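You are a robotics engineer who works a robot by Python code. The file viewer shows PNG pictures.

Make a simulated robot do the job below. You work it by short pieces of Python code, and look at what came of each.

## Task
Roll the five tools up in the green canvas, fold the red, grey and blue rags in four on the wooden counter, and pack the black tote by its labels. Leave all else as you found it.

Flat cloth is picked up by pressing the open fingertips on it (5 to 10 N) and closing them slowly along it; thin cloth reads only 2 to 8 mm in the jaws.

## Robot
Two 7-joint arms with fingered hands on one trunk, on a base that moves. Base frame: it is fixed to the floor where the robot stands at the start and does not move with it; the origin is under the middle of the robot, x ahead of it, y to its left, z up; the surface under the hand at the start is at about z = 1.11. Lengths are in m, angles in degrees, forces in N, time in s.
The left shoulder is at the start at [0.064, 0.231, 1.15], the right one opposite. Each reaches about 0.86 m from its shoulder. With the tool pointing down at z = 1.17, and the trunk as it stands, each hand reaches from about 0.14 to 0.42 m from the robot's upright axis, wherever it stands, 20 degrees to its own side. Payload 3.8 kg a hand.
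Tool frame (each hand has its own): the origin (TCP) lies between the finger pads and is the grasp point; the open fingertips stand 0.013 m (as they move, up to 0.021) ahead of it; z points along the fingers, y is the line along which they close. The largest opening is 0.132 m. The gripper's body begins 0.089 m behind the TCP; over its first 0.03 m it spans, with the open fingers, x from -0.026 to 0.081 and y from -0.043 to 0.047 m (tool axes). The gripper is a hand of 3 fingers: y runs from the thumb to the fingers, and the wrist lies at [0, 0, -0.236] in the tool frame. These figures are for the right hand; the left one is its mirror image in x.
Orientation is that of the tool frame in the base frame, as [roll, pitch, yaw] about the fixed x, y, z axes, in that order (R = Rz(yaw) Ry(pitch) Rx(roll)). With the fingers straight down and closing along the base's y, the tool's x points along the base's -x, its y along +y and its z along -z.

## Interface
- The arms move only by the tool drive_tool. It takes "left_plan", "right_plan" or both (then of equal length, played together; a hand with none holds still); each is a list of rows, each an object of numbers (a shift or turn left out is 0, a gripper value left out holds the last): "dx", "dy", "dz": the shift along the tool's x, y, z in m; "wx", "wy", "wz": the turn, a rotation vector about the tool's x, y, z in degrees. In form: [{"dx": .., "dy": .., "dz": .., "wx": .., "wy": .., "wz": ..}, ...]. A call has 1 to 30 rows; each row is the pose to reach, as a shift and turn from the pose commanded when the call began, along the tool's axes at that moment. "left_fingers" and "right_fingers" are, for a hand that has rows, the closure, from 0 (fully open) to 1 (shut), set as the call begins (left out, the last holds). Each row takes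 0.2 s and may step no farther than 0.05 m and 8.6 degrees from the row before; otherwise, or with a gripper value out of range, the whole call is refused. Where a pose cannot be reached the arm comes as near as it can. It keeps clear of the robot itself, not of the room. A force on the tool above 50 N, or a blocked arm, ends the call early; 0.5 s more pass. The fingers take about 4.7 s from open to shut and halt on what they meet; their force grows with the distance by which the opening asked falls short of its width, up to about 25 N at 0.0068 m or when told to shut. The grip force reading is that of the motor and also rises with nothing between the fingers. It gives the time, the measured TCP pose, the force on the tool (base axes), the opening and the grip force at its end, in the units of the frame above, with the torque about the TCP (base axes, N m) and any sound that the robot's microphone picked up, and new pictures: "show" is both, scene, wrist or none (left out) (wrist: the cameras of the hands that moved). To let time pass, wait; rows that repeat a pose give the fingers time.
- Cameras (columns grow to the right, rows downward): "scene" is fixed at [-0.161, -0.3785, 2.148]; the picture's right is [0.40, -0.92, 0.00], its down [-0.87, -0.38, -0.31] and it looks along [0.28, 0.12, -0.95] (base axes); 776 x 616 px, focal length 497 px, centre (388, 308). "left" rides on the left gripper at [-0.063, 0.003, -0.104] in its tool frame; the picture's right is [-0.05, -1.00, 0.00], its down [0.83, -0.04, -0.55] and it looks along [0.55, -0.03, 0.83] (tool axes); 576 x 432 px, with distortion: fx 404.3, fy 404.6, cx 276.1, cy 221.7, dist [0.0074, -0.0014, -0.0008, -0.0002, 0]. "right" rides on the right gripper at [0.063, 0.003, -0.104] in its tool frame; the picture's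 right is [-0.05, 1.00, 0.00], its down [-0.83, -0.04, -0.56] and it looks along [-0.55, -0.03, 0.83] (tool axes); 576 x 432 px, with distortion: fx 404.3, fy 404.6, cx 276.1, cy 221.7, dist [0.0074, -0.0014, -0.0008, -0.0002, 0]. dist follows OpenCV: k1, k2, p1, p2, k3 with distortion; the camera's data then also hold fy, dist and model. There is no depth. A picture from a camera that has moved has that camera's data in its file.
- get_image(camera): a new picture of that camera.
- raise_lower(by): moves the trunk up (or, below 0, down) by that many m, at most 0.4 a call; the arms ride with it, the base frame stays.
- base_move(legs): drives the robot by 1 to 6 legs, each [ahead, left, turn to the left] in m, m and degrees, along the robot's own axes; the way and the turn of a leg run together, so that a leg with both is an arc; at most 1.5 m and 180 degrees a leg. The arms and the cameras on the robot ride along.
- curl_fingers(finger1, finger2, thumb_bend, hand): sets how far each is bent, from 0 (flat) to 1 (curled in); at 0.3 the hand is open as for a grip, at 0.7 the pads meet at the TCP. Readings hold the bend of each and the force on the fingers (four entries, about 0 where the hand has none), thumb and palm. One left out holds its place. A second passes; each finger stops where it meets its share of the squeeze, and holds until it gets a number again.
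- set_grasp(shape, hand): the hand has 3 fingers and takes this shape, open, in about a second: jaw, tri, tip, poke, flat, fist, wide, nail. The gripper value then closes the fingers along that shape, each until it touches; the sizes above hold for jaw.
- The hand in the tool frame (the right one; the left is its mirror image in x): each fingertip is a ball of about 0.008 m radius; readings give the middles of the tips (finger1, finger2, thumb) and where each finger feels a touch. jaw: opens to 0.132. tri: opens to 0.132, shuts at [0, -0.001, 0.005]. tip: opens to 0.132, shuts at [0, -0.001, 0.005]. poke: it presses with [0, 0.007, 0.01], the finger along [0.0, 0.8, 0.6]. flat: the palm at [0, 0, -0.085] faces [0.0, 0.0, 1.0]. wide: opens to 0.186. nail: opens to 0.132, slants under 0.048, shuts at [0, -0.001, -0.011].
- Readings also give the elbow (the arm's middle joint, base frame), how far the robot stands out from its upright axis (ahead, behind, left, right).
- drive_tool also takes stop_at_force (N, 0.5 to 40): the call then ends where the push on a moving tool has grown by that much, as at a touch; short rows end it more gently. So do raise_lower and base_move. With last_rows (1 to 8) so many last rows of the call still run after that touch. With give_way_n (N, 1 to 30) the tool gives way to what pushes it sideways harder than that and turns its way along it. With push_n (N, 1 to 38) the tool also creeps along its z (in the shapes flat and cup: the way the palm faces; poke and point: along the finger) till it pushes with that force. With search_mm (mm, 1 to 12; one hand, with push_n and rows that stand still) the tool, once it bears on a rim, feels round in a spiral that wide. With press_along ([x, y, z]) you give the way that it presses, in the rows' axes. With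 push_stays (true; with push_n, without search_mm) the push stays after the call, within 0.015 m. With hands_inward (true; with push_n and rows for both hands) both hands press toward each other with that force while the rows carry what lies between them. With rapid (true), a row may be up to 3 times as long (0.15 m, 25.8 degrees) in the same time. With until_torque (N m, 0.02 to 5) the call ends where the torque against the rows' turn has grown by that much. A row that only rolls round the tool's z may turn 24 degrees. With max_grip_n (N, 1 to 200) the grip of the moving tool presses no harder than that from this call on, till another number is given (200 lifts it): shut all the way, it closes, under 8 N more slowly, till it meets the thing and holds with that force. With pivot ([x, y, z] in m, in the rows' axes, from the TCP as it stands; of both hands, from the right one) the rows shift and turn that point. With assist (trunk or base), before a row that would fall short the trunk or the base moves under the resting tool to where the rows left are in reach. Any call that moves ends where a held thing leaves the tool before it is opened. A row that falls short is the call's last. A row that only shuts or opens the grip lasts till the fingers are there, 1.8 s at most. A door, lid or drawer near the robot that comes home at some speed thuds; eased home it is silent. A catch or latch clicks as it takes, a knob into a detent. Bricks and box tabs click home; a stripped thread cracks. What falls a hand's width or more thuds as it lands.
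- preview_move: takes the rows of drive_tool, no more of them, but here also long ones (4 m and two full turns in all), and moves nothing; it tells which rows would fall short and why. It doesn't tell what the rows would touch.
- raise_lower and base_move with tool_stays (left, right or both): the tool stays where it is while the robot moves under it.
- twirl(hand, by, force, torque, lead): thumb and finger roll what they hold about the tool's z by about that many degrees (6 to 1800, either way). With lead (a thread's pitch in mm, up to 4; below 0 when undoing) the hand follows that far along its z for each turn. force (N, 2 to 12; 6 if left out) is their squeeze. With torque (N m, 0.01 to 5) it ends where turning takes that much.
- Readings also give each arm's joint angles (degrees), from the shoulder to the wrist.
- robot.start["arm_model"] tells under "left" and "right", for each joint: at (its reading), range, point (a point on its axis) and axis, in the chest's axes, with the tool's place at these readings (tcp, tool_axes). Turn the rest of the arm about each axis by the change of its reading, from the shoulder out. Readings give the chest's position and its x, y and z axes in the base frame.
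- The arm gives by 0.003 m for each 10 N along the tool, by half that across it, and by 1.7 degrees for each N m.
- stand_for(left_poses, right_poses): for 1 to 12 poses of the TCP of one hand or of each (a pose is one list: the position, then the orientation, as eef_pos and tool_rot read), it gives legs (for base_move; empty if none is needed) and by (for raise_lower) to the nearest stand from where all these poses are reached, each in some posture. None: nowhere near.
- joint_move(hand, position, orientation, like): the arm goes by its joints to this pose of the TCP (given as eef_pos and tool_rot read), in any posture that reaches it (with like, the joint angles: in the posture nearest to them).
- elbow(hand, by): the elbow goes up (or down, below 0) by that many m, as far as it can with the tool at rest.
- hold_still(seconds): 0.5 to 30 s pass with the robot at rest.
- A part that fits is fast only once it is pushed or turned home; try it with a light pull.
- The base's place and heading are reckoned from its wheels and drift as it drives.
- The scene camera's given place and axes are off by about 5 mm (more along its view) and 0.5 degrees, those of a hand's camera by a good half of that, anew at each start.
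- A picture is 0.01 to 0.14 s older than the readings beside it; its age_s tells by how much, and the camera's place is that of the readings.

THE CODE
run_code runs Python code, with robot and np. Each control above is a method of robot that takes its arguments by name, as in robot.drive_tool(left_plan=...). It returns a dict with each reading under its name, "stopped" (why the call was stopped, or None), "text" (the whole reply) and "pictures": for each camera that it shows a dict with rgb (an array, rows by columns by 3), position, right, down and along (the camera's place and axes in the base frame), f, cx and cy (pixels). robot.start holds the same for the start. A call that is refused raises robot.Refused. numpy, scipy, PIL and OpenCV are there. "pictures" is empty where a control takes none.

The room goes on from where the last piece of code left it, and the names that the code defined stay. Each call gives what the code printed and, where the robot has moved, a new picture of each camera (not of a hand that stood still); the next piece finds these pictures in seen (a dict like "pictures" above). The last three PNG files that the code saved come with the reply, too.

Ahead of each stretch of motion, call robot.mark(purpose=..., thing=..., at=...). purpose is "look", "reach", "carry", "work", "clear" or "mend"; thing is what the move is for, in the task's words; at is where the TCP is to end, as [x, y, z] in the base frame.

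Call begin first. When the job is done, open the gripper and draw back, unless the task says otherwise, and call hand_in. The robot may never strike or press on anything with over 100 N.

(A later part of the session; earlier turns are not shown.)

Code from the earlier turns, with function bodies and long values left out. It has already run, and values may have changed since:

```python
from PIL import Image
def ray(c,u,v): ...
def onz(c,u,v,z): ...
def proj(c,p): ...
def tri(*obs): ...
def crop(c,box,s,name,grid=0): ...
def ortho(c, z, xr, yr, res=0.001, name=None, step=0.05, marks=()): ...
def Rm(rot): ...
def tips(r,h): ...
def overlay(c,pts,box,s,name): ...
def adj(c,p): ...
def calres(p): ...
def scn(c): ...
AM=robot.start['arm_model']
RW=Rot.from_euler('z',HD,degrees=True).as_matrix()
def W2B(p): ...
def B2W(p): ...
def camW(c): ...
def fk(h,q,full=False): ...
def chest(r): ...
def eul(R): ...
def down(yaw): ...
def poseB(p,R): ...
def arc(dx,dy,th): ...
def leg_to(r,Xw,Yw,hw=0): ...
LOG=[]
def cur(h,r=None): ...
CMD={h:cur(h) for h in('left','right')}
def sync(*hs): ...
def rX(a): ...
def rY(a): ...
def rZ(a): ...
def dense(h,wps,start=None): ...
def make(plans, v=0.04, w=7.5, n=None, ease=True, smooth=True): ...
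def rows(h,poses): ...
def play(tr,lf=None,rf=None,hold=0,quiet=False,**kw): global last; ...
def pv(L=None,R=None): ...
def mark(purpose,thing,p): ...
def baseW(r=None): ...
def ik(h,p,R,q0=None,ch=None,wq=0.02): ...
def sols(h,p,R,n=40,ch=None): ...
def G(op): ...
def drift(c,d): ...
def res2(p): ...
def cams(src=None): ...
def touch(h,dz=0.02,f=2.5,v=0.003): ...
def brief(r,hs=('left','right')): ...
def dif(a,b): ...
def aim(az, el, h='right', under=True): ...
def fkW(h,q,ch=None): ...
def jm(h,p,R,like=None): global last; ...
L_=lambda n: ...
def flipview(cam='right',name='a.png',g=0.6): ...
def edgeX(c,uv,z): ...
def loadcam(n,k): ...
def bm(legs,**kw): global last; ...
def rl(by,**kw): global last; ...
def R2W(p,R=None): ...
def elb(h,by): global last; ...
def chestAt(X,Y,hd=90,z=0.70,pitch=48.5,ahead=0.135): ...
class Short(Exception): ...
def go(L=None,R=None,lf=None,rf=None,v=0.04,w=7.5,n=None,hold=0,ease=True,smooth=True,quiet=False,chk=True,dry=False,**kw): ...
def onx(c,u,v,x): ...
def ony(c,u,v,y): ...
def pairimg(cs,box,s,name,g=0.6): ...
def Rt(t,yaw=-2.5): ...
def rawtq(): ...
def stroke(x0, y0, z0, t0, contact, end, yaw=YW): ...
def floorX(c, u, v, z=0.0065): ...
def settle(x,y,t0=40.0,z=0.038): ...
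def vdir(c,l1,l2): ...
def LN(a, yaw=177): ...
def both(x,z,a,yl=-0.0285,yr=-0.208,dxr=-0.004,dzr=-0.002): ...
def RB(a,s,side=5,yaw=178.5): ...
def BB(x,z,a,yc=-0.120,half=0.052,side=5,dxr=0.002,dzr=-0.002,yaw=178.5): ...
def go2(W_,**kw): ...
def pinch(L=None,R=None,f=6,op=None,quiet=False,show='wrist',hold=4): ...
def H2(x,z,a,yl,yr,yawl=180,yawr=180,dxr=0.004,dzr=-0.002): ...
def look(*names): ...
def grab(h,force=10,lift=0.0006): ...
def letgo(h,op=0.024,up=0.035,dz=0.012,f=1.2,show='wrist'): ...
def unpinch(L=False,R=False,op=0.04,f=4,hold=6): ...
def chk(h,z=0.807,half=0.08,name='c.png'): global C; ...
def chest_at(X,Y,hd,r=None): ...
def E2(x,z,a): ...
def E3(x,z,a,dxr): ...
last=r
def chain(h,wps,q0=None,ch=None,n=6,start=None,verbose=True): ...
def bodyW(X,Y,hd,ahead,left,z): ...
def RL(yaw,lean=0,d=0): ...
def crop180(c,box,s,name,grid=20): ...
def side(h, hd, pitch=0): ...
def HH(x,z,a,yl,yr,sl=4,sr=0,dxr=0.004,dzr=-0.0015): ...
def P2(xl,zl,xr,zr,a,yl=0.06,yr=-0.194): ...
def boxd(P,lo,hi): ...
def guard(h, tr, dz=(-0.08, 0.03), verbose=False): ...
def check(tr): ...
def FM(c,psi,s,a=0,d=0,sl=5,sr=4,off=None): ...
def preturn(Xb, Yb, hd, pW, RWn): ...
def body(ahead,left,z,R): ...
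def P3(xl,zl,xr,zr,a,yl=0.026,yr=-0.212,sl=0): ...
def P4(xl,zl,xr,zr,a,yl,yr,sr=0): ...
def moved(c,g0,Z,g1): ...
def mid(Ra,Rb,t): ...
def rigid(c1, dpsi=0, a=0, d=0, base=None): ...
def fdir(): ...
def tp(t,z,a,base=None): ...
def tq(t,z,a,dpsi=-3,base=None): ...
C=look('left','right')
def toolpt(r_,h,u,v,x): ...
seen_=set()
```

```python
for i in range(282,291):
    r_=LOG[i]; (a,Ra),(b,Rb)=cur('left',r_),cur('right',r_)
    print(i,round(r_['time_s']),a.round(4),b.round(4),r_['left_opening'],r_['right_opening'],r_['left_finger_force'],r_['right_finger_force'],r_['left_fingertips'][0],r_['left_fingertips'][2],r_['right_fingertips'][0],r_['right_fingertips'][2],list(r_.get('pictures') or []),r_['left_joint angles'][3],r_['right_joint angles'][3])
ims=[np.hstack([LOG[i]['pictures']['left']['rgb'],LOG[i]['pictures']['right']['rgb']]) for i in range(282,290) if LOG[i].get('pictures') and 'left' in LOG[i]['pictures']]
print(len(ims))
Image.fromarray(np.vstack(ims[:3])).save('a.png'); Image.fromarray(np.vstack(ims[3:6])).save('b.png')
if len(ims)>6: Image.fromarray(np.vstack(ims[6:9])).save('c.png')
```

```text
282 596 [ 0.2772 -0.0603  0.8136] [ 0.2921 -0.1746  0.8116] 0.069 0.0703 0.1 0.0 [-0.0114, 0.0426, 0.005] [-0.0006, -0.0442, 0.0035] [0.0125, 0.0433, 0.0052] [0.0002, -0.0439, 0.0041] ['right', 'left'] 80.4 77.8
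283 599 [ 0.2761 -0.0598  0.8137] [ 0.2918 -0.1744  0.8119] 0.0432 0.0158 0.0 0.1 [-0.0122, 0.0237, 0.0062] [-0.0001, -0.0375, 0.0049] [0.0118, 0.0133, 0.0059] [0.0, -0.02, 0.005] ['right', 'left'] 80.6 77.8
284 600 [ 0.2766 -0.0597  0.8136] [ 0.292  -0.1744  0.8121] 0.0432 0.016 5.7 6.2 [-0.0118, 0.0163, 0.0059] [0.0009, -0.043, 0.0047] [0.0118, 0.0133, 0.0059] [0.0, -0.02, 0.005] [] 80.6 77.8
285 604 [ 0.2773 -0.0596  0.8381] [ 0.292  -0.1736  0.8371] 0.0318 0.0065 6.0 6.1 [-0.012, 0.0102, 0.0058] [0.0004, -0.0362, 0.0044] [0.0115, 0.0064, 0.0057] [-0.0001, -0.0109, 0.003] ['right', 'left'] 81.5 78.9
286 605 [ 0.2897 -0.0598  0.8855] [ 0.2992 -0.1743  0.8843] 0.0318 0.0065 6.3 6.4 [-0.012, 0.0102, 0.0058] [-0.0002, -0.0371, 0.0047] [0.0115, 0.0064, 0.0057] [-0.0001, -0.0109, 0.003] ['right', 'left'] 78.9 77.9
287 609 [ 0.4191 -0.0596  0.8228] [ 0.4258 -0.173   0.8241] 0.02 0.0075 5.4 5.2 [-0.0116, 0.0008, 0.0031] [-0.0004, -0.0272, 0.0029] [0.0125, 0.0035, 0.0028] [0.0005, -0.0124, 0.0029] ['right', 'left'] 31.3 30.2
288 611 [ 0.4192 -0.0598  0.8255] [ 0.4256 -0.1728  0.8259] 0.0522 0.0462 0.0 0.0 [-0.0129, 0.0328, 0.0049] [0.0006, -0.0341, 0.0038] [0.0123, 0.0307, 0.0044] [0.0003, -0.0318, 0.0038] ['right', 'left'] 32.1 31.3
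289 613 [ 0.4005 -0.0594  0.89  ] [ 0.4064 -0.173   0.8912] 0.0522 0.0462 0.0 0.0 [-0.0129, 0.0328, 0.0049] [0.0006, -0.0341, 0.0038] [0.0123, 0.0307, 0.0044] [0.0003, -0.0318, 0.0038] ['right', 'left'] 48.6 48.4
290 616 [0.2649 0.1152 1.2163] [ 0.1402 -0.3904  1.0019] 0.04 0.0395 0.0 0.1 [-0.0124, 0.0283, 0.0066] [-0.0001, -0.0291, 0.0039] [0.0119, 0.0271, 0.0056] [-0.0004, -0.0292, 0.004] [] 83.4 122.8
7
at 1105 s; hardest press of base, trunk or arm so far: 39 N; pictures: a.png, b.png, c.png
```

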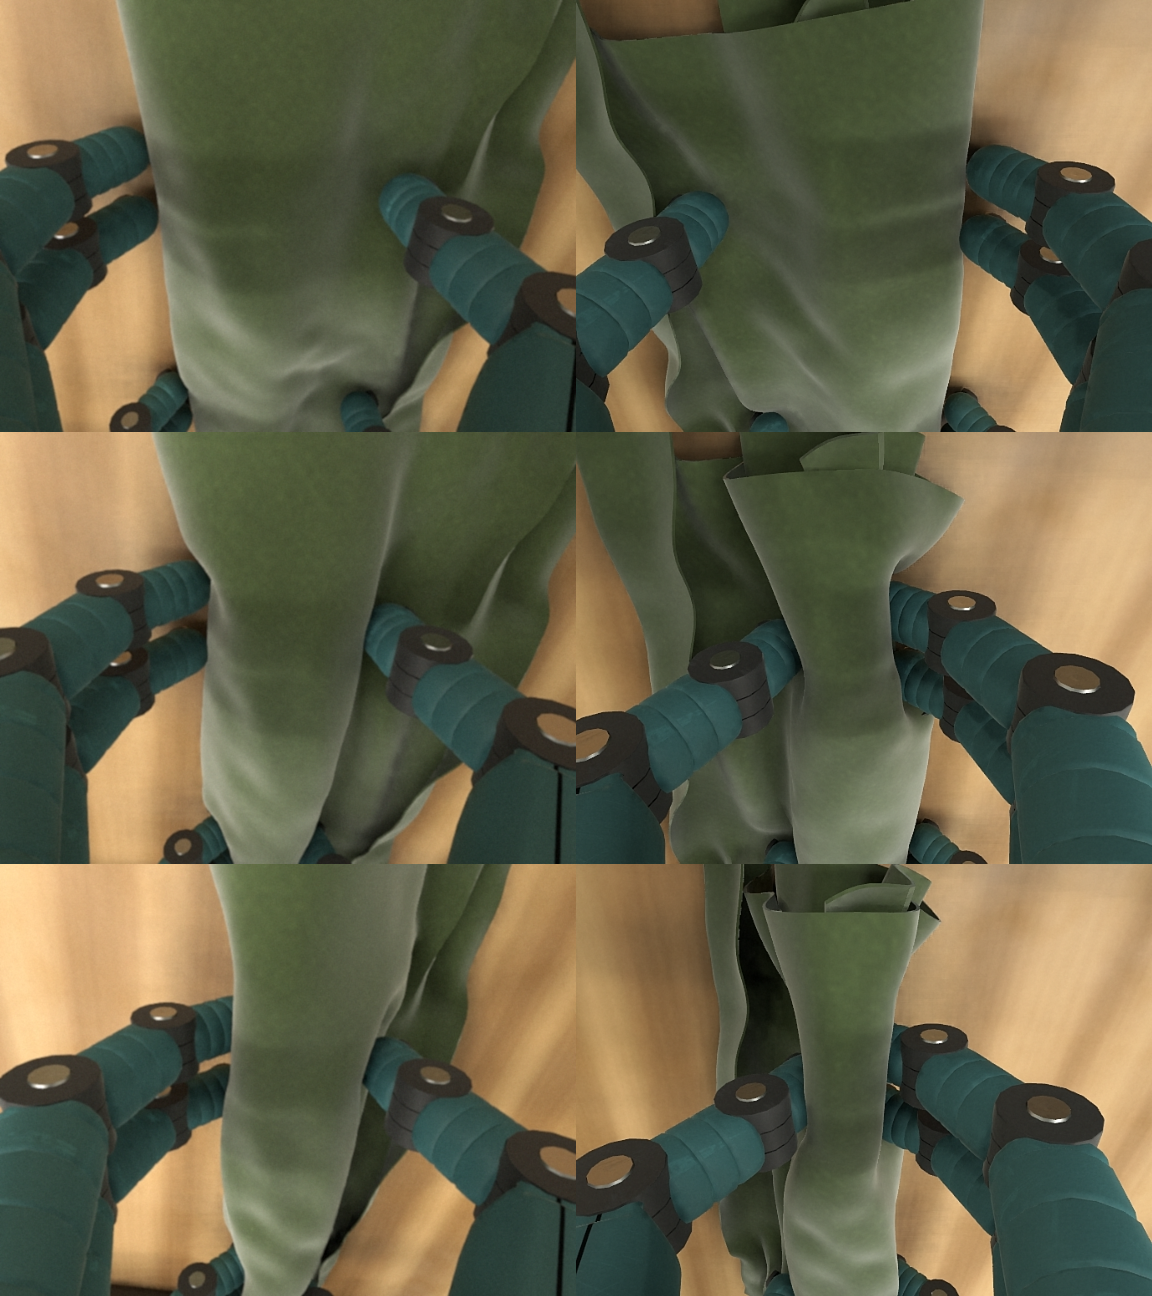

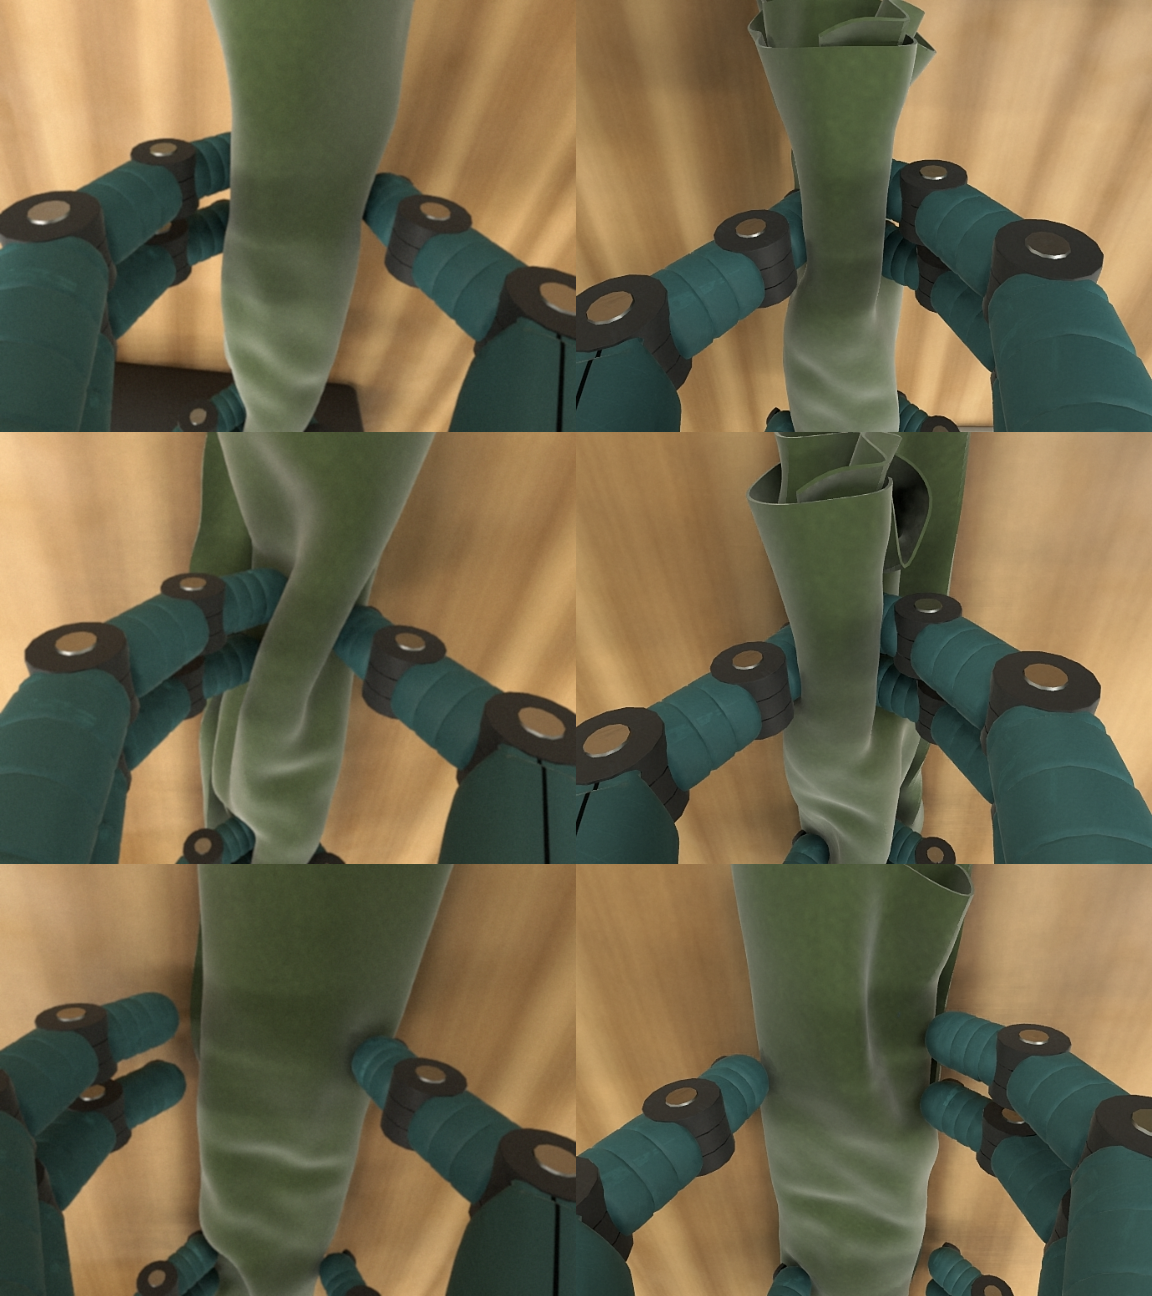

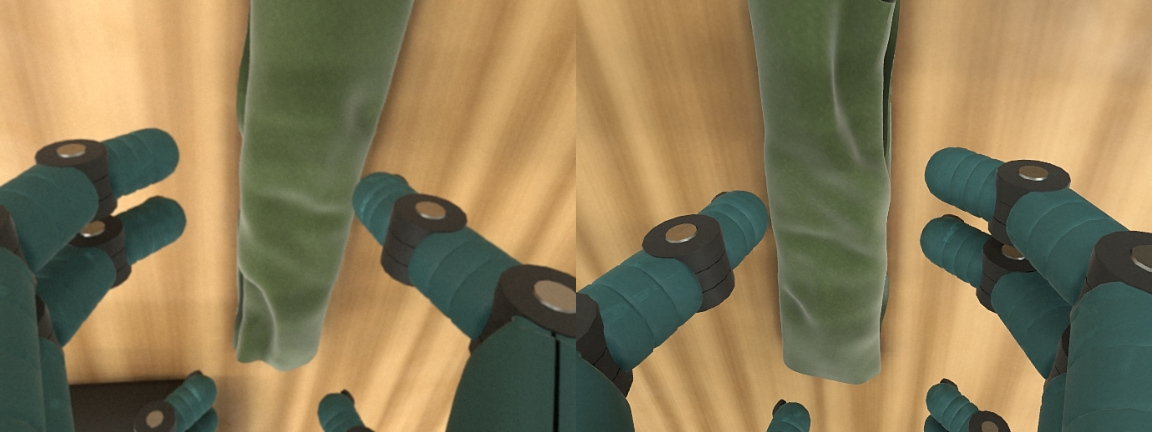

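```python
def RP(c,psi=180,a=0,s=0.0575,sl=0,sr=0): return FM(c,psi,s,a,psi-180,sl=sl,sr=sr,off=np.array([0.004,-0.002,-0.0015]))
for st in [(-0.237,-0.115,0),(-0.237,-0.135,0),(-0.237,-0.135,-4)]:
    ch=chest_at(*st); b,hh=baseW(); Z=rZ(st[2]-hh)
    S0={h:(np.r_[st[0],st[1],0]+Z@(CMD[h][0]-np.r_[b,0]),Z@CMD[h][1]) for h in('left','right')}
    W_=[RP([0.41,-0.117,0.90],182,6),RP([0.43,-0.117,0.814],182,3),RP([0.42,-0.117,0.89],182,5),RP([0.36,-0.13,0.97],180,3),RP([0.2,-0.3,0.98],177,0),RP([0.085,-0.42,0.96],175,0),RP([0.098,-0.42,0.82],175,0)]
    print(st,S0['left'][0].round(3))
    chain('left',[w[0] for w in W_],ch=ch,start=S0['left']);chain('right',[w[1] for w in W_],ch=ch,start=S0['right'])
```

```text
(-0.237, -0.115, 0) [0.381 0.026 0.996]
[ 0.408 -0.06   0.9  ] err 0.0 [111.  31. -83.  54. -87.  81.  49.] marg 34.0 elbow [0.16 0.13 1.16] wrist [ 0.38 -0.06  1.14]
[ 0.428 -0.06   0.814] err 0.0 [104.  17. -83.  27. -86.  78.  34.] marg 25.0 elbow [0.15 0.07 1.1 ] wrist [ 0.42 -0.06  1.05]
[ 0.418 -0.06   0.89 ] err 0.0 [110.  27. -83.  46. -86.  82.  44.] marg 33.0 elbow [0.16 0.12 1.15] wrist [ 0.4  -0.06  1.13]
[ 0.36  -0.073  0.97 ] err 0.0 [116.  36. -80.  65. -82.  89.  54.] marg 26.0 elbow [0.15 0.15 1.2 ] wrist [ 0.35 -0.07  1.21]
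[ 0.203 -0.243  0.98 ] err 0.0 [123.  19. -77.  76. -77.  90.  81.] marg 25.0 elbow [0.14 0.05 1.21] wrist [ 0.2  -0.24  1.22]
[ 0.09  -0.363  0.96 ] err 0.0 [129.  -2. -76.  67. -77.  87.  91.] marg 21.0 elbow [ 0.09 -0.06  1.2 ] wrist [ 0.09 -0.36  1.2 ]
[ 0.103 -0.363  0.82 ] err 0.0 [117.  -8. -88.  62. -85.  76.  89.] marg 15.0 elbow [ 0.09 -0.07  1.12] wrist [ 0.1  -0.36  1.06]
[ 0.416 -0.176  0.899] err 0.0 [117.  31. -99.  52. -72.  73.  41.] marg 42.0 elbow [ 0.15 -0.35  1.18] wrist [ 0.39 -0.18  1.13]
[ 0.436 -0.176  0.812] err 0.0 [107.  15. -98.  20. -70.  75.  24.] marg 18.0 elbow [ 0.15 -0.28  1.1 ] wrist [ 0.42 -0.18  1.05]
[ 0.426 -0.176  0.889] err 0.0 [115.  28. -98.  44. -71.  75.  36.] marg 40.0 elbow [ 0.16 -0.34  1.17] wrist [ 0.41 -0.18  1.12]
[ 0.364 -0.19   0.968] err 0.0 [124.  41. -98.  69. -68.  79.  50.] marg 36.0 elbow [ 0.14 -0.4   1.24] wrist [ 0.35 -0.19  1.2 ]
[ 0.201 -0.359  0.978] err 0.0 [ 128.   83. -101.  117.  -71.   78.   59.] marg 27.0 elbow [ 0.01 -0.59  1.27] wrist [ 0.2  -0.36  1.21]
[ 0.084 -0.479  0.958] err 0.0 [ 127.  116. -104.  136.  -77.   83.   48.] marg 8.0 elbow [-0.15 -0.66  1.22] wrist [ 0.08 -0.48  1.19]
[ 0.097 -0.479  0.818] err 0.0 [ 111.  103. -118.  132.  -97.   58.   55.] marg 12.0 elbow [-0.09 -0.65  1.22] wrist [ 0.1  -0.48  1.05]
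(-0.237, -0.135, 0) [0.381 0.006 0.996]
[ 0.408 -0.06   0.9  ] err 0.0 [110.  34. -83.  57. -87.  81.  48.] marg 34.0 elbow [0.16 0.13 1.16] wrist [ 0.38 -0.06  1.14]
[ 0.428 -0.06   0.814] err 0.0 [104.  22. -83.  33. -86.  77.  35.] marg 31.0 elbow [0.15 0.08 1.1 ] wrist [ 0.42 -0.06  1.05]
[ 0.418 -0.06   0.89 ] err 0.0 [109.  31. -83.  50. -86.  81.  44.] marg 34.0 elbow [0.16 0.12 1.15] wrist [ 0.4  -0.06  1.13]
[ 0.36  -0.073  0.97 ] err 0.0 [115.  39. -80.  68. -82.  89.  54.] marg 26.0 elbow [0.15 0.15 1.2 ] wrist [ 0.35 -0.07  1.21]
[ 0.203 -0.243  0.98 ] err 0.0 [122.  23. -78.  81. -77.  89.  81.] marg 26.0 elbow [0.14 0.05 1.21] wrist [ 0.2  -0.24  1.22]
[ 0.09  -0.363  0.96 ] err 0.0 [128.   2. -77.  73. -77.  86.  93.] marg 25.0 elbow [ 0.1  -0.06  1.21] wrist [ 0.09 -0.36  1.2 ]
[ 0.103 -0.363  0.82 ] err 0.0 [116.  -4. -88.  69. -86.  76.  91.] marg 19.0 elbow [ 0.11 -0.07  1.13] wrist [ 0.1  -0.36  1.06]
[ 0.416 -0.176  0.899] err 0.0 [117.  28. -99.  49. -71.  74.  41.] marg 41.0 elbow [ 0.15 -0.35  1.18] wrist [ 0.39 -0.18  1.13]
[ 0.436 -0.176  0.812] err 2.3 [107.   9. -97.  11. -70.  76.  22.] marg 9.0 elbow [ 0.14 -0.27  1.09] wrist [ 0.42 -0.18  1.05]
[ 0.426 -0.176  0.889] err 0.0 [115.  24. -97.  40. -71.  76.  36.] marg 38.0 elbow [ 0.15 -0.34  1.16] wrist [ 0.41 -0.18  1.12]
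[ 0.364 -0.19   0.968] err 0.0 [124.  38. -97.  66. -69.  80.  51.] marg 35.0 elbow [ 0.14 -0.4   1.23] wrist [ 0.35 -0.19  1.2 ]
[ 0.201 -0.359  0.978] err 0.0 [ 128.   80. -100.  117.  -71.   78.   62.] marg 27.0 elbow [ 0.03 -0.6   1.27] wrist [ 0.2  -0.36  1.21]
[ 0.084 -0.479  0.958] err 0.0 [ 126.  113. -103.  138.  -77.   82.   52.] marg 6.0 elbow [-0.14 -0.68  1.23] wrist [ 0.08 -0.48  1.19]
[ 0.097 -0.479  0.818] err 0.0 [ 109.  101. -116.  134.  -98.   58.   60.] marg 10.0 elbow [-0.07 -0.67  1.21] wrist [ 0.1  -0.48  1.05]
(-0.237, -0.135, -4) [ 0.389 -0.037  0.996]
[ 0.408 -0.06   0.9  ] err 0.0 [108.  41. -83.  64. -87.  81.  52.] marg 34.0 elbow [0.17 0.15 1.16] wrist [ 0.38 -0.06  1.14]
[ 0.428 -0.06   0.814] err 0.0 [102.  31. -84.  46. -87.  76.  42.] marg 39.0 elbow [0.17 0.1  1.11] wrist [ 0.42 -0.06  1.05]
[ 0.418 -0.06   0.89 ] err 0.0 [108.  39. -83.  58. -87.  81.  49.] marg 34.0 elbow [0.17 0.13 1.15] wrist [ 0.4  -0.06  1.13]
[ 0.36  -0.073  0.97 ] err 0.0 [114.  46. -80.  74. -82.  89.  57.] marg 26.0 elbow [0.16 0.16 1.2 ] wrist [ 0.35 -0.07  1.21]
[ 0.203 -0.243  0.98 ] err 0.0 [121.  28. -78.  86. -77.  89.  85.] marg 26.0 elbow [0.16 0.05 1.21] wrist [ 0.2  -0.24  1.22]
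[ 0.09  -0.363  0.96 ] err 0.0 [127.   6. -77.  78. -77.  86.  97.] marg 29.0 elbow [ 0.12 -0.07  1.21] wrist [ 0.09 -0.36  1.2 ]
[ 0.103 -0.363  0.82 ] err 0.0 [115.   1. -88.  74. -86.  75.  95.] marg 24.0 elbow [ 0.12 -0.07  1.13] wrist [ 0.1  -0.36  1.06]
[ 0.416 -0.176  0.899] err 0.0 [117.  19. -98.  38. -70.  76.  35.] marg 36.0 elbow [ 0.14 -0.33  1.17] wrist [ 0.39 -0.18  1.13]
[ 0.436 -0.176  0.812] err 12.3 [107.   5. -92.  11. -76.  74.  22.] marg 9.0 elbow [ 0.12 -0.27  1.09] wrist [ 0.4  -0.18  1.05]
[ 0.426 -0.176  0.889] err 9.6 [114.  12. -89.  22. -78.  81.  28.] marg 20.0 elbow [ 0.13 -0.3   1.14] wrist [ 0.41 -0.18  1.12]
[ 0.364 -0.19   0.968] err 0.0 [120.  32. -87.  59. -76.  85.  49.] marg 30.0 elbow [ 0.13 -0.39  1.21] wrist [ 0.35 -0.19  1.2 ]
[ 0.201 -0.359  0.978] err 0.0 [119.  74. -87. 113. -74.  83.  62.] marg 31.0 elbow [ 0.02 -0.6   1.24] wrist [ 0.2  -0.36  1.21]
[ 0.084 -0.479  0.958] err 0.0 [115. 106. -90. 135. -76.  81.  53.] marg 9.0 elbow [-0.14 -0.68  1.23] wrist [ 0.08 -0.48  1.19]
[ 0.097 -0.479  0.818] err 0.0 [  99.   95. -100.  131.  -97.   62.   59.] marg 13.0 elbow [-0.08 -0.67  1.2 ] wrist [ 0.1  -0.48  1.05]
at 1105 s; hardest press of base, trunk or arm so far: 39 N; pictures: none, as the robot has not moved
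```

```python
mark('reach','green canvas roll',[0.42,-0.06,0.88])
r=bm([leg_to(last,-0.238,-0.117,-0.5)])
W_=[RP([0.415,-0.117,0.885],182,5)]
chain('left',[w[0] for w in W_]);chain('right',[w[1] for w in W_])
r=go2(W_,lf=G(0.078),rf=G(0.074),v=0.03,hold=2,show='wrist')
C=look()
ortho(C['left'],0.815,(0.34,0.52),(-0.28,0.06),0.0004,'a.png',step=0.02)
ortho(C['right'],0.815,(0.34,0.52),(-0.28,0.06),0.0004,'b.png',step=0.02)
```

```text
t=1107.5 hardest press of base, trunk or arm so far: 39 N
  L p=[0.3808 0.0144 0.9964] z=[-0.06 -0.05 -1.  ] y=[-0.52  0.85 -0.02] F=[0.6 0.1 0.3] open=0.0508 grip=0.1 ff=[0.2, 0.0, 0.0, 0.1, 0.0] q=[114, 44, -76, 57, -78, 96, -19]
  R p=[ 0.3107 -0.0371  0.9946] z=[ 0.04  0.02 -1.  ] y=[-0.52  0.85 -0.01] F=[-0.6  0.8 -1.9] open=0.0560 grip=0.2 ff=[0.0, 0.1, 0.0, 0.0, 0.0] q=[132, 21, -99, 58, -60, 80, 118]
base (array([-0.2402, -0.1169]), np.float64(-0.4307245928003738)) elbows [0.15 0.19 1.2 ] [ 0.13 -0.28  1.26] [0.7, 0.28, 0.38, 0.3]
[ 0.413 -0.06   0.885] err 0.0 [109.  30. -83.  51. -86.  81.  46.] marg 34.0 elbow [0.16 0.12 1.15] wrist [ 0.39 -0.06  1.12]
[ 0.421 -0.176  0.884] err 0.0 [115.  26. -99.  44. -71.  75.  37.] marg 40.0 elbow [ 0.15 -0.34  1.17] wrist [ 0.4  -0.18  1.12]
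t=1109.9 hardest press of base, trunk or arm so far: 39 N
  L p=[ 0.4137 -0.0583  0.8846] z=[ 0.09  0.01 -1.  ] y=[-1.   -0.04 -0.09] F=[0.4 0.  0.2] open=0.0770 grip=0.0 ff=[0.0, 0.0, 0.0, 0.0, 0.1] q=[109, 30, -83, 51, -86, 81, 46]
  R p=[ 0.4213 -0.1764  0.8824] z=[ 0.09 -0.   -1.  ] y=[-1.   -0.03 -0.09] F=[-0.5  0.9 -2.1] open=0.0730 grip=0.1 ff=[0.1, 0.1, 0.1, 0.0, 0.1] q=[115, 26, -98, 44, -72, 75, 37]
at 1110 s; hardest press of base, trunk or arm so far: 39 N; pictures: scene, right, left, a.png, b.png
```

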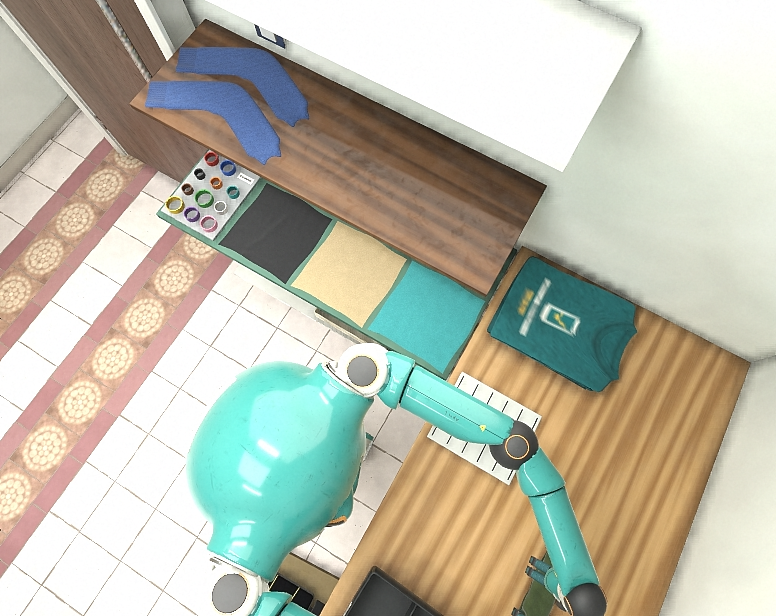

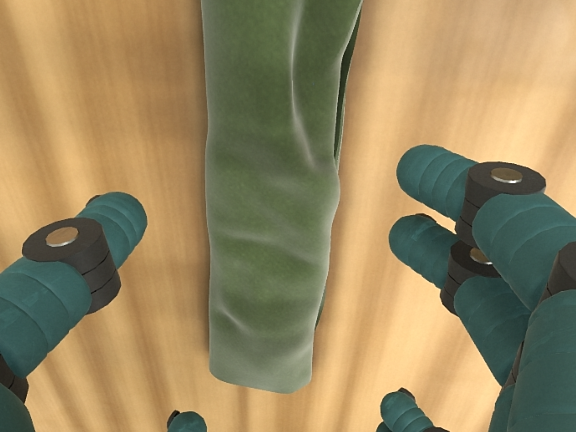

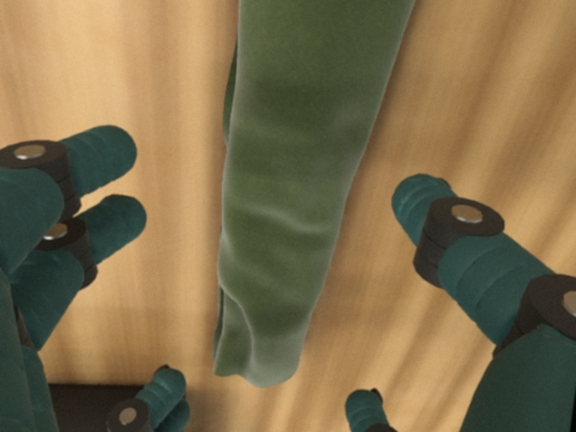

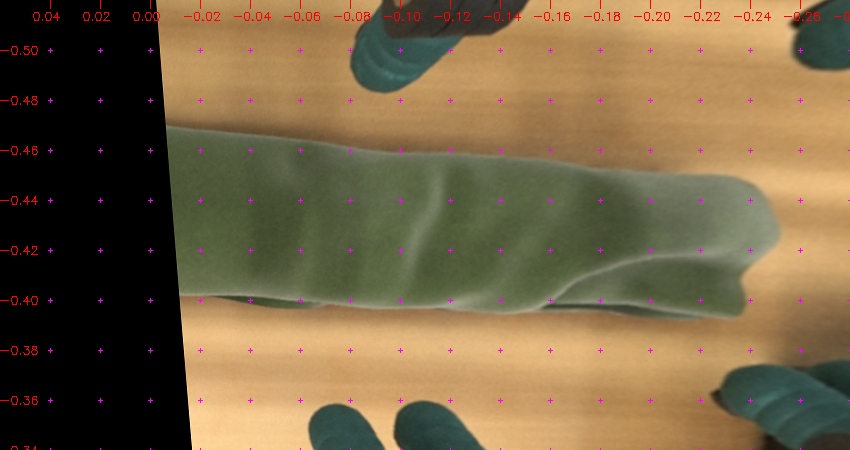

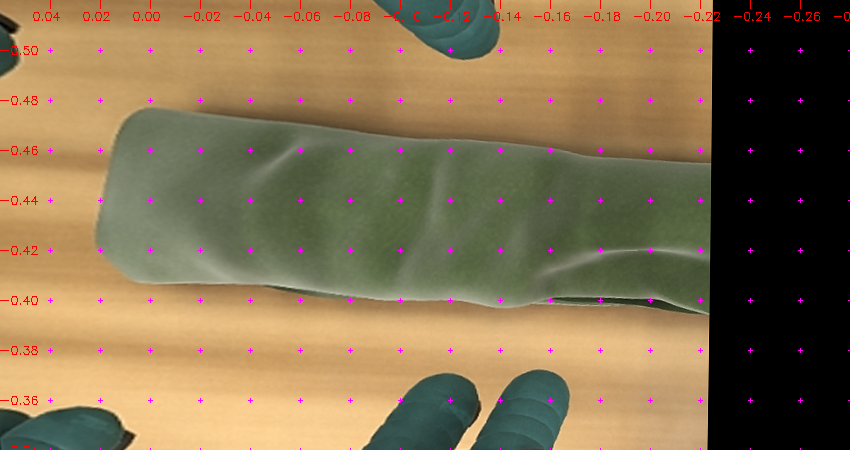

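```python
Rr_=RL(176,2,-4)
Lw=[(np.array([0.430,-0.059,0.85]),RL(176,3,-4)),(np.array([0.431,-0.059,0.8145]),Rr_)]
Rw=[(np.array([0.4275,-0.175,0.848]),RL(176,3,-4)),(np.array([0.4285,-0.175,0.8128]),Rr_)]
chain('left',Lw);chain('right',Rw)
r=go(L=Lw,R=Rw,v=0.012,hold=2,show='wrist')
print(r['left_finger forces'],r['right_finger forces'])
```

```text
[ 0.43  -0.059  0.85 ] err 0.0 [107.  22. -83.  34. -86.  80.  31.] marg 32.0 elbow [0.16 0.08 1.12] wrist [ 0.42 -0.06  1.09]
[ 0.431 -0.059  0.814] err 0.0 [104.  16. -83.  23. -85.  79.  25.] marg 21.0 elbow [0.15 0.06 1.1 ] wrist [ 0.42 -0.06  1.05]
[ 0.428 -0.175  0.848] err 0.0 [111.  19. -98.  31. -71.  76.  36.] marg 29.0 elbow [ 0.15 -0.31  1.13] wrist [ 0.42 -0.17  1.08]
[ 0.428 -0.175  0.813] err 0.0 [107.  11. -97.  14. -70.  77.  28.] marg 12.0 elbow [ 0.14 -0.27  1.1 ] wrist [ 0.42 -0.17  1.05]
t=1112.0 hardest press of base, trunk or arm so far: 39 N
  L p=[ 0.431  -0.0588  0.8141] z=[ 0.04 -0.01 -1.  ] y=[-1.    0.07 -0.04] F=[0.4 0.  1.1] open=0.0770 grip=0.1 ff=[1.0, 0.0, 0.0, 0.0, 0.0] q=[104, 17, -83, 24, -86, 78, 25]
  R p=[ 0.4285 -0.1752  0.814 ] z=[ 0.03 -0.01 -1.  ] y=[-1.    0.07 -0.03] F=[-0.2  1.1  1.6] open=0.0730 grip=0.0 ff=[3.2, 0.2, 0.1, 0.0, 0.1] q=[107, 10, -97, 12, -70, 78, 27]
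[1.0, 0.0, 0.0, 0.0, 0.0, 0.1] [3.2, 0.2, 0.1, 0.0, 0.1, 0.0]
at 1112 s; hardest press of base, trunk or arm so far: 39 N; pictures: scene, right, left
```

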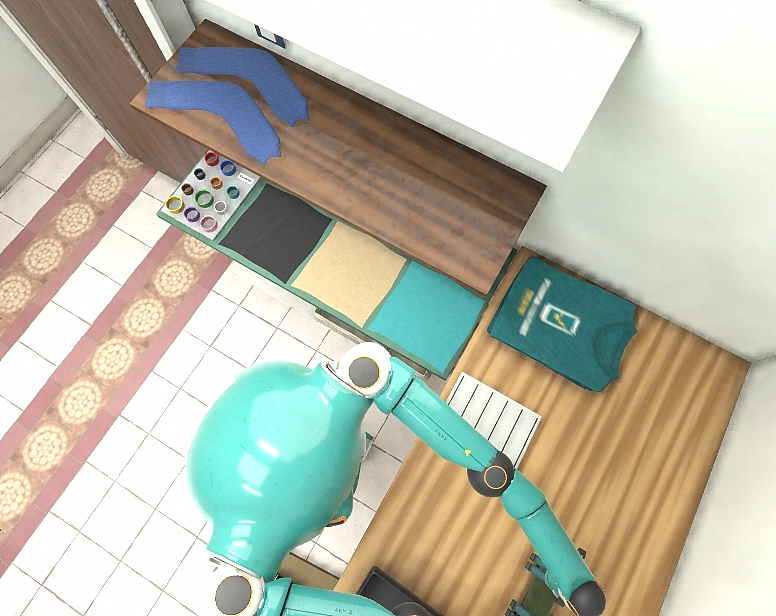

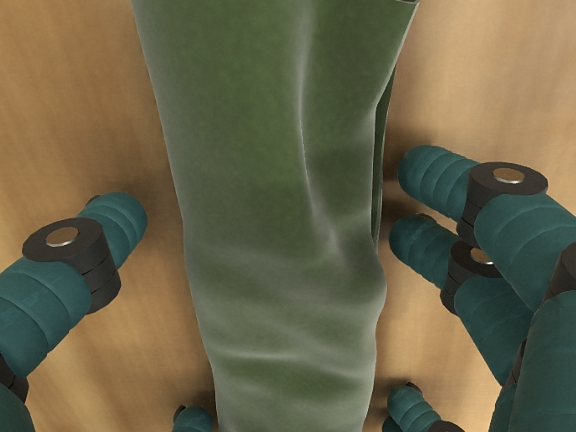

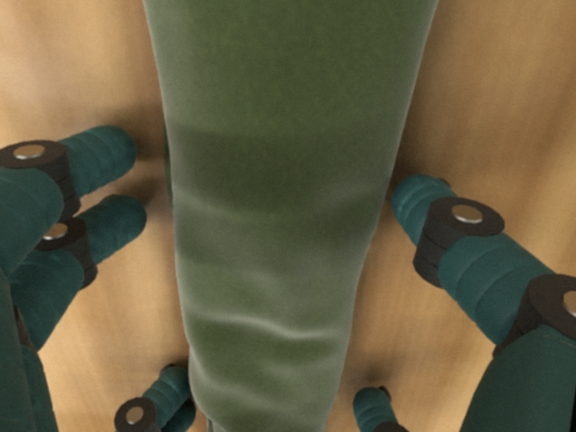

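```python
mark('carry','green canvas roll',[0.43,-0.06,0.84])
CMD['right']=(CMD['right'][0]+[0,0,0.0008],CMD['right'][1])
r=go(L=[None],R=[None],lf=1.0,rf=1.0,n=1,hold=9,max_grip_n=6)
r=go(L=[None],R=[None],n=1,hold=5,show='wrist')
print(r['left_fingertips'],r['right_fingertips'])
```

```text
t=1117.8 hardest press of base, trunk or arm so far: 39 N
  L p=[ 0.4314 -0.0586  0.8155] z=[ 0.04 -0.   -1.  ] y=[-1.    0.07 -0.04] F=[0.3 0.2 2.7] open=0.0123 grip=6.0 ff=[0.1, 0.0, 0.0, 0.0, 0.2] q=[104, 17, -83, 24, -86, 78, 26]
  R p=[ 0.4288 -0.1755  0.8139] z=[ 0.04 -0.01 -1.  ] y=[-1.    0.07 -0.04] F=[-0.5  0.7  1.3] open=0.0125 grip=5.8 ff=[0.6, 0.1, 0.0, 0.0, 0.1] q=[107, 10, -97, 12, -70, 78, 27]
t=1119.1 hardest press of base, trunk or arm so far: 39 N
  L p=[ 0.4314 -0.0586  0.8155] z=[ 0.04 -0.   -1.  ] y=[-1.    0.07 -0.04] F=[0.3 0.  2.7] open=0.0123 grip=5.8 ff=[0.0, 0.1, 0.0, 0.0, 0.2] q=[104, 17, -83, 24, -86, 78, 26]
  R p=[ 0.4288 -0.1755  0.8139] z=[ 0.04 -0.01 -1.  ] y=[-1.    0.07 -0.04] F=[-0.8  0.8  1.4] open=0.0125 grip=6.2 ff=[0.6, 0.1, 0.0, 0.0, 0.1] q=[107, 10, -97, 12, -70, 78, 27]
[[-0.0118, 0.0037, 0.0058], [0.0121, 0.0056, 0.006], [-0.0002, -0.0274, 0.0044]] [[0.012, 0.022, 0.0061], [-0.0116, 0.0212, 0.0056], [0.0002, -0.0114, 0.0054]]
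at 1119 s; hardest press of base, trunk or arm so far: 39 N; pictures: scene, right, left
```

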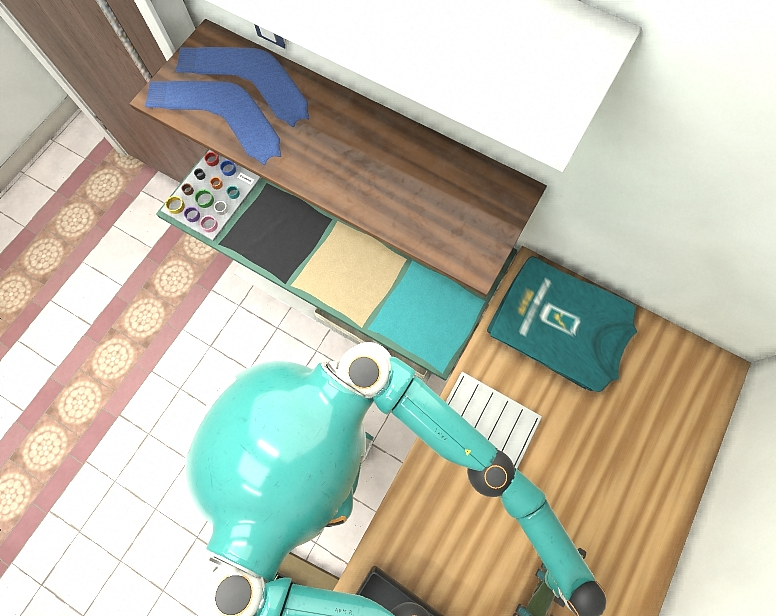

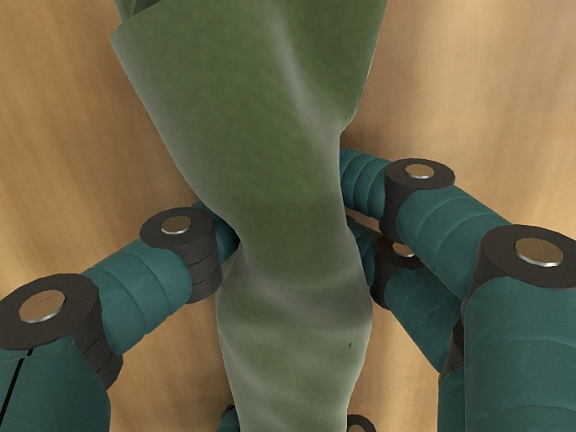

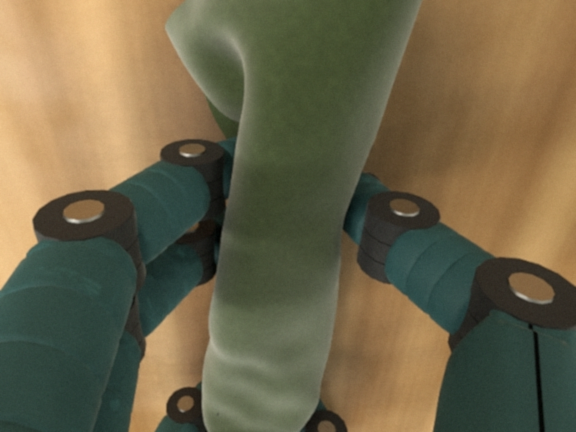

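```python
C0=look('right'); crop(C0['right'],(280,280,400,400),6,'c.png',20)
B2=(CMD['left'],CMD['right'])
W_=[rigid([0.426,-0.117,0.842],0,1,0,base=B2)]
r=go2(W_,v=0.004,hold=2,show='wrist')
print(r['left_fingertips'],r['right_fingertips'],r['left_mean force'],r['right_mean force'])
```

```text
t=1121.6 hardest press of base, trunk or arm so far: 39 N
  L p=[ 0.4276 -0.0582  0.8424] z=[ 0.05 -0.01 -1.  ] y=[-1.    0.07 -0.05] F=[ 0.3  0.  -0.6] open=0.0100 grip=5.9 ff=[0.0, 0.1, 0.0, 0.0, 0.0] q=[106, 23, -83, 36, -86, 80, 31]
  R p=[ 0.4257 -0.1746  0.8406] z=[ 0.05 -0.   -1.  ] y=[-1.    0.07 -0.05] F=[-0.8  1.1 -3. ] open=0.0070 grip=6.1 ff=[0.0, 0.1, 0.1, 0.1, 0.0] q=[110, 19, -98, 31, -70, 76, 36]
[[-0.012, -0.0007, 0.0044], [0.0121, 0.0023, 0.0039], [0.0, -0.0223, 0.0027]] [[0.0128, 0.0143, 0.004], [-0.0126, 0.0143, 0.0039], [0.0, -0.0031, 0.0026]] [0.02, -0.28, -0.5] [1.16, 0.74, -2.78]
at 1122 s; hardest press of base, trunk or arm so far: 39 N; pictures: scene, right, left, c.png
```

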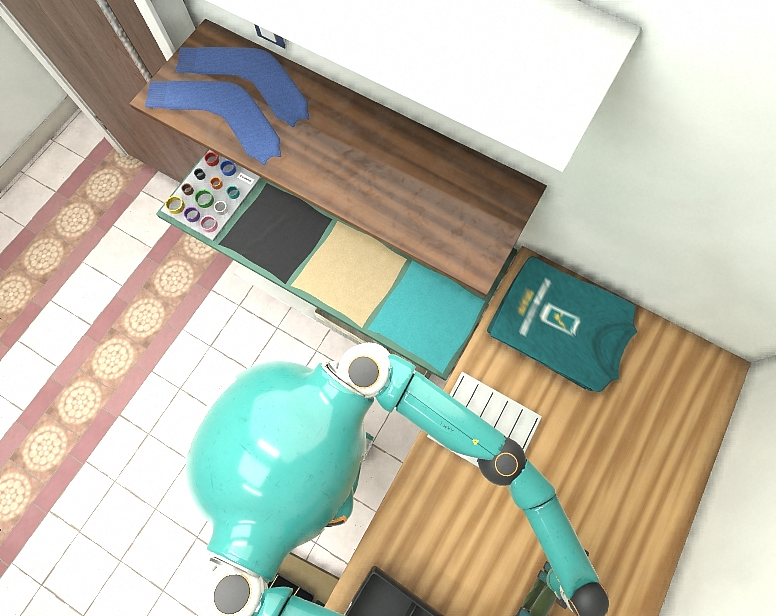

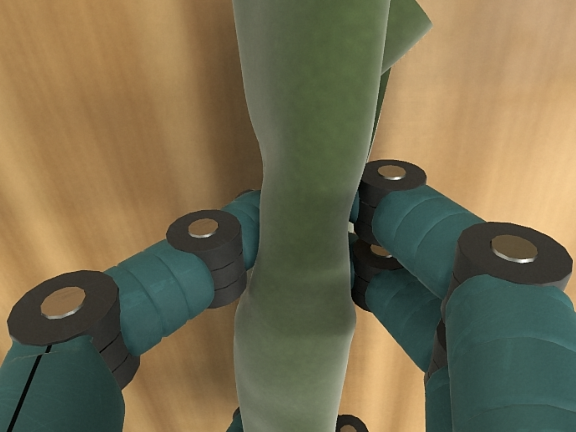

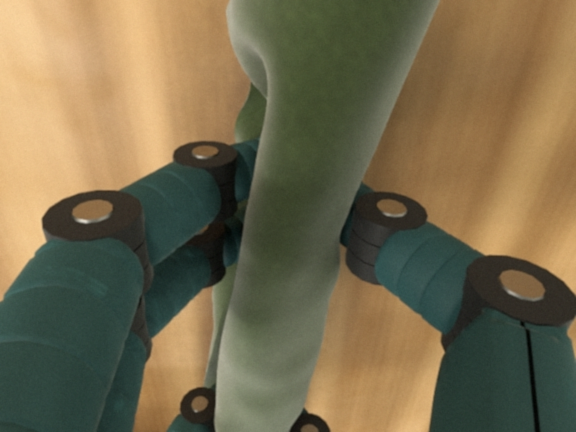

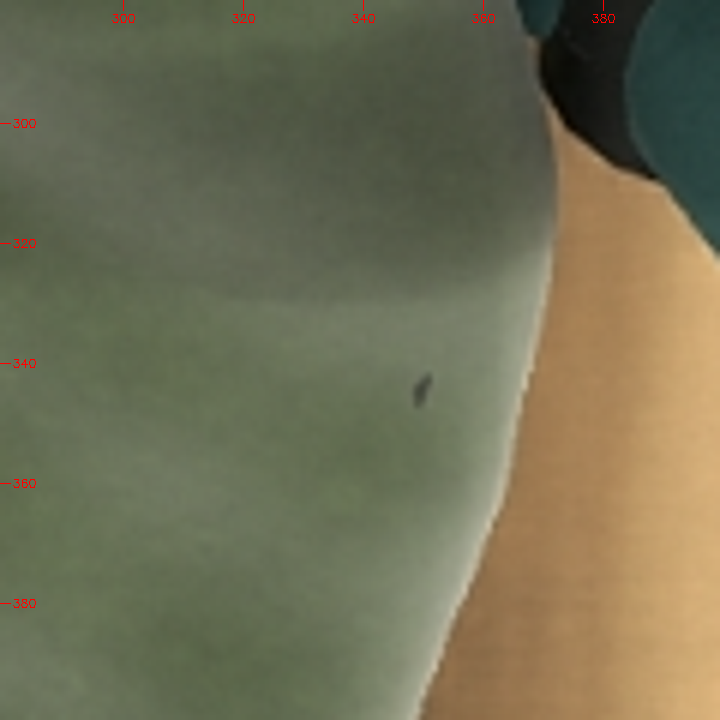

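```python
W_=[rigid([0.405,-0.117,0.90],0,1,0,base=B2),rigid([0.30,-0.125,0.965],0,-1,0,base=B2),rigid([0.19,-0.14,0.975],-0.5,-2,0,base=B2)]
chain('left',[w[0] for w in W_]);chain('right',[w[1] for w in W_])
mark('carry','green canvas roll',[0.10,-0.36,0.83])
r=go2(W_,v=0.014,hold=2,show='wrist')
print(r['left_fingertips'],r['right_fingertips'],r['left_mean force'],r['right_mean force'])
C=look(); crop(C['scene'],(380,460,560,616),5,'a.png',20)
```

```text
[ 0.406 -0.059  0.9  ] err 0.0 [110.  31. -82.  51. -85.  84.  40.] marg 31.0 elbow [0.16 0.13 1.15] wrist [ 0.39 -0.06  1.14]
[ 0.301 -0.067  0.965] err 0.0 [115.  44. -79.  84. -80.  89.  61.] marg 26.0 elbow [0.15 0.19 1.2 ] wrist [ 0.3  -0.07  1.2 ]
[ 0.192 -0.082  0.975] err 0.0 [116.  49. -77. 108. -77.  88.  80.] marg 27.0 elbow [0.14 0.21 1.22] wrist [ 0.19 -0.08  1.21]
[ 0.404 -0.175  0.9  ] err 0.0 [117.  29. -98.  49. -70.  77.  46.] marg 38.0 elbow [ 0.15 -0.35  1.18] wrist [ 0.39 -0.17  1.14]
[ 0.299 -0.183  0.965] err 0.0 [126.  45. -98.  85. -68.  77.  65.] marg 38.0 elbow [ 0.13 -0.42  1.25] wrist [ 0.29 -0.18  1.2 ]
[ 0.188 -0.198  0.975] err 0.0 [131.  56. -98. 112. -68.  74.  81.] marg 32.0 elbow [ 0.1  -0.47  1.28] wrist [ 0.19 -0.2   1.21]
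t=1127.2 hardest press of base, trunk or arm so far: 39 N
  L p=[ 0.1926 -0.0816  0.9754] z=[ 0. -0. -1.] y=[-1.    0.07 -0.  ] F=[ 0.2 -0.6 -0.5] open=0.0100 grip=5.5 ff=[0.0, 0.1, 0.1, 0.0, 0.0] q=[116, 49, -77, 108, -77, 87, 80]
  R p=[ 0.1886 -0.1972  0.9737] z=[ 0.  0. -1.] y=[-1.    0.08 -0.  ] F=[-0.2  1.9 -2.7] open=0.0067 grip=5.9 ff=[0.0, 0.0, 0.0, 0.0, 0.0] q=[130, 56, -97, 112, -69, 74, 82]
[[-0.012, -0.0007, 0.0044], [0.0121, 0.0023, 0.0039], [0.0, -0.0223, 0.0027]] [[0.0128, 0.0143, 0.004], [-0.0122, 0.0131, 0.004], [0.0, -0.0031, 0.0026]] [-0.75, 0.0, -0.47] [1.79, 0.13, -2.45]
at 1128 s; hardest press of base, trunk or arm so far: 39 N; pictures: scene, right, left, a.png
```

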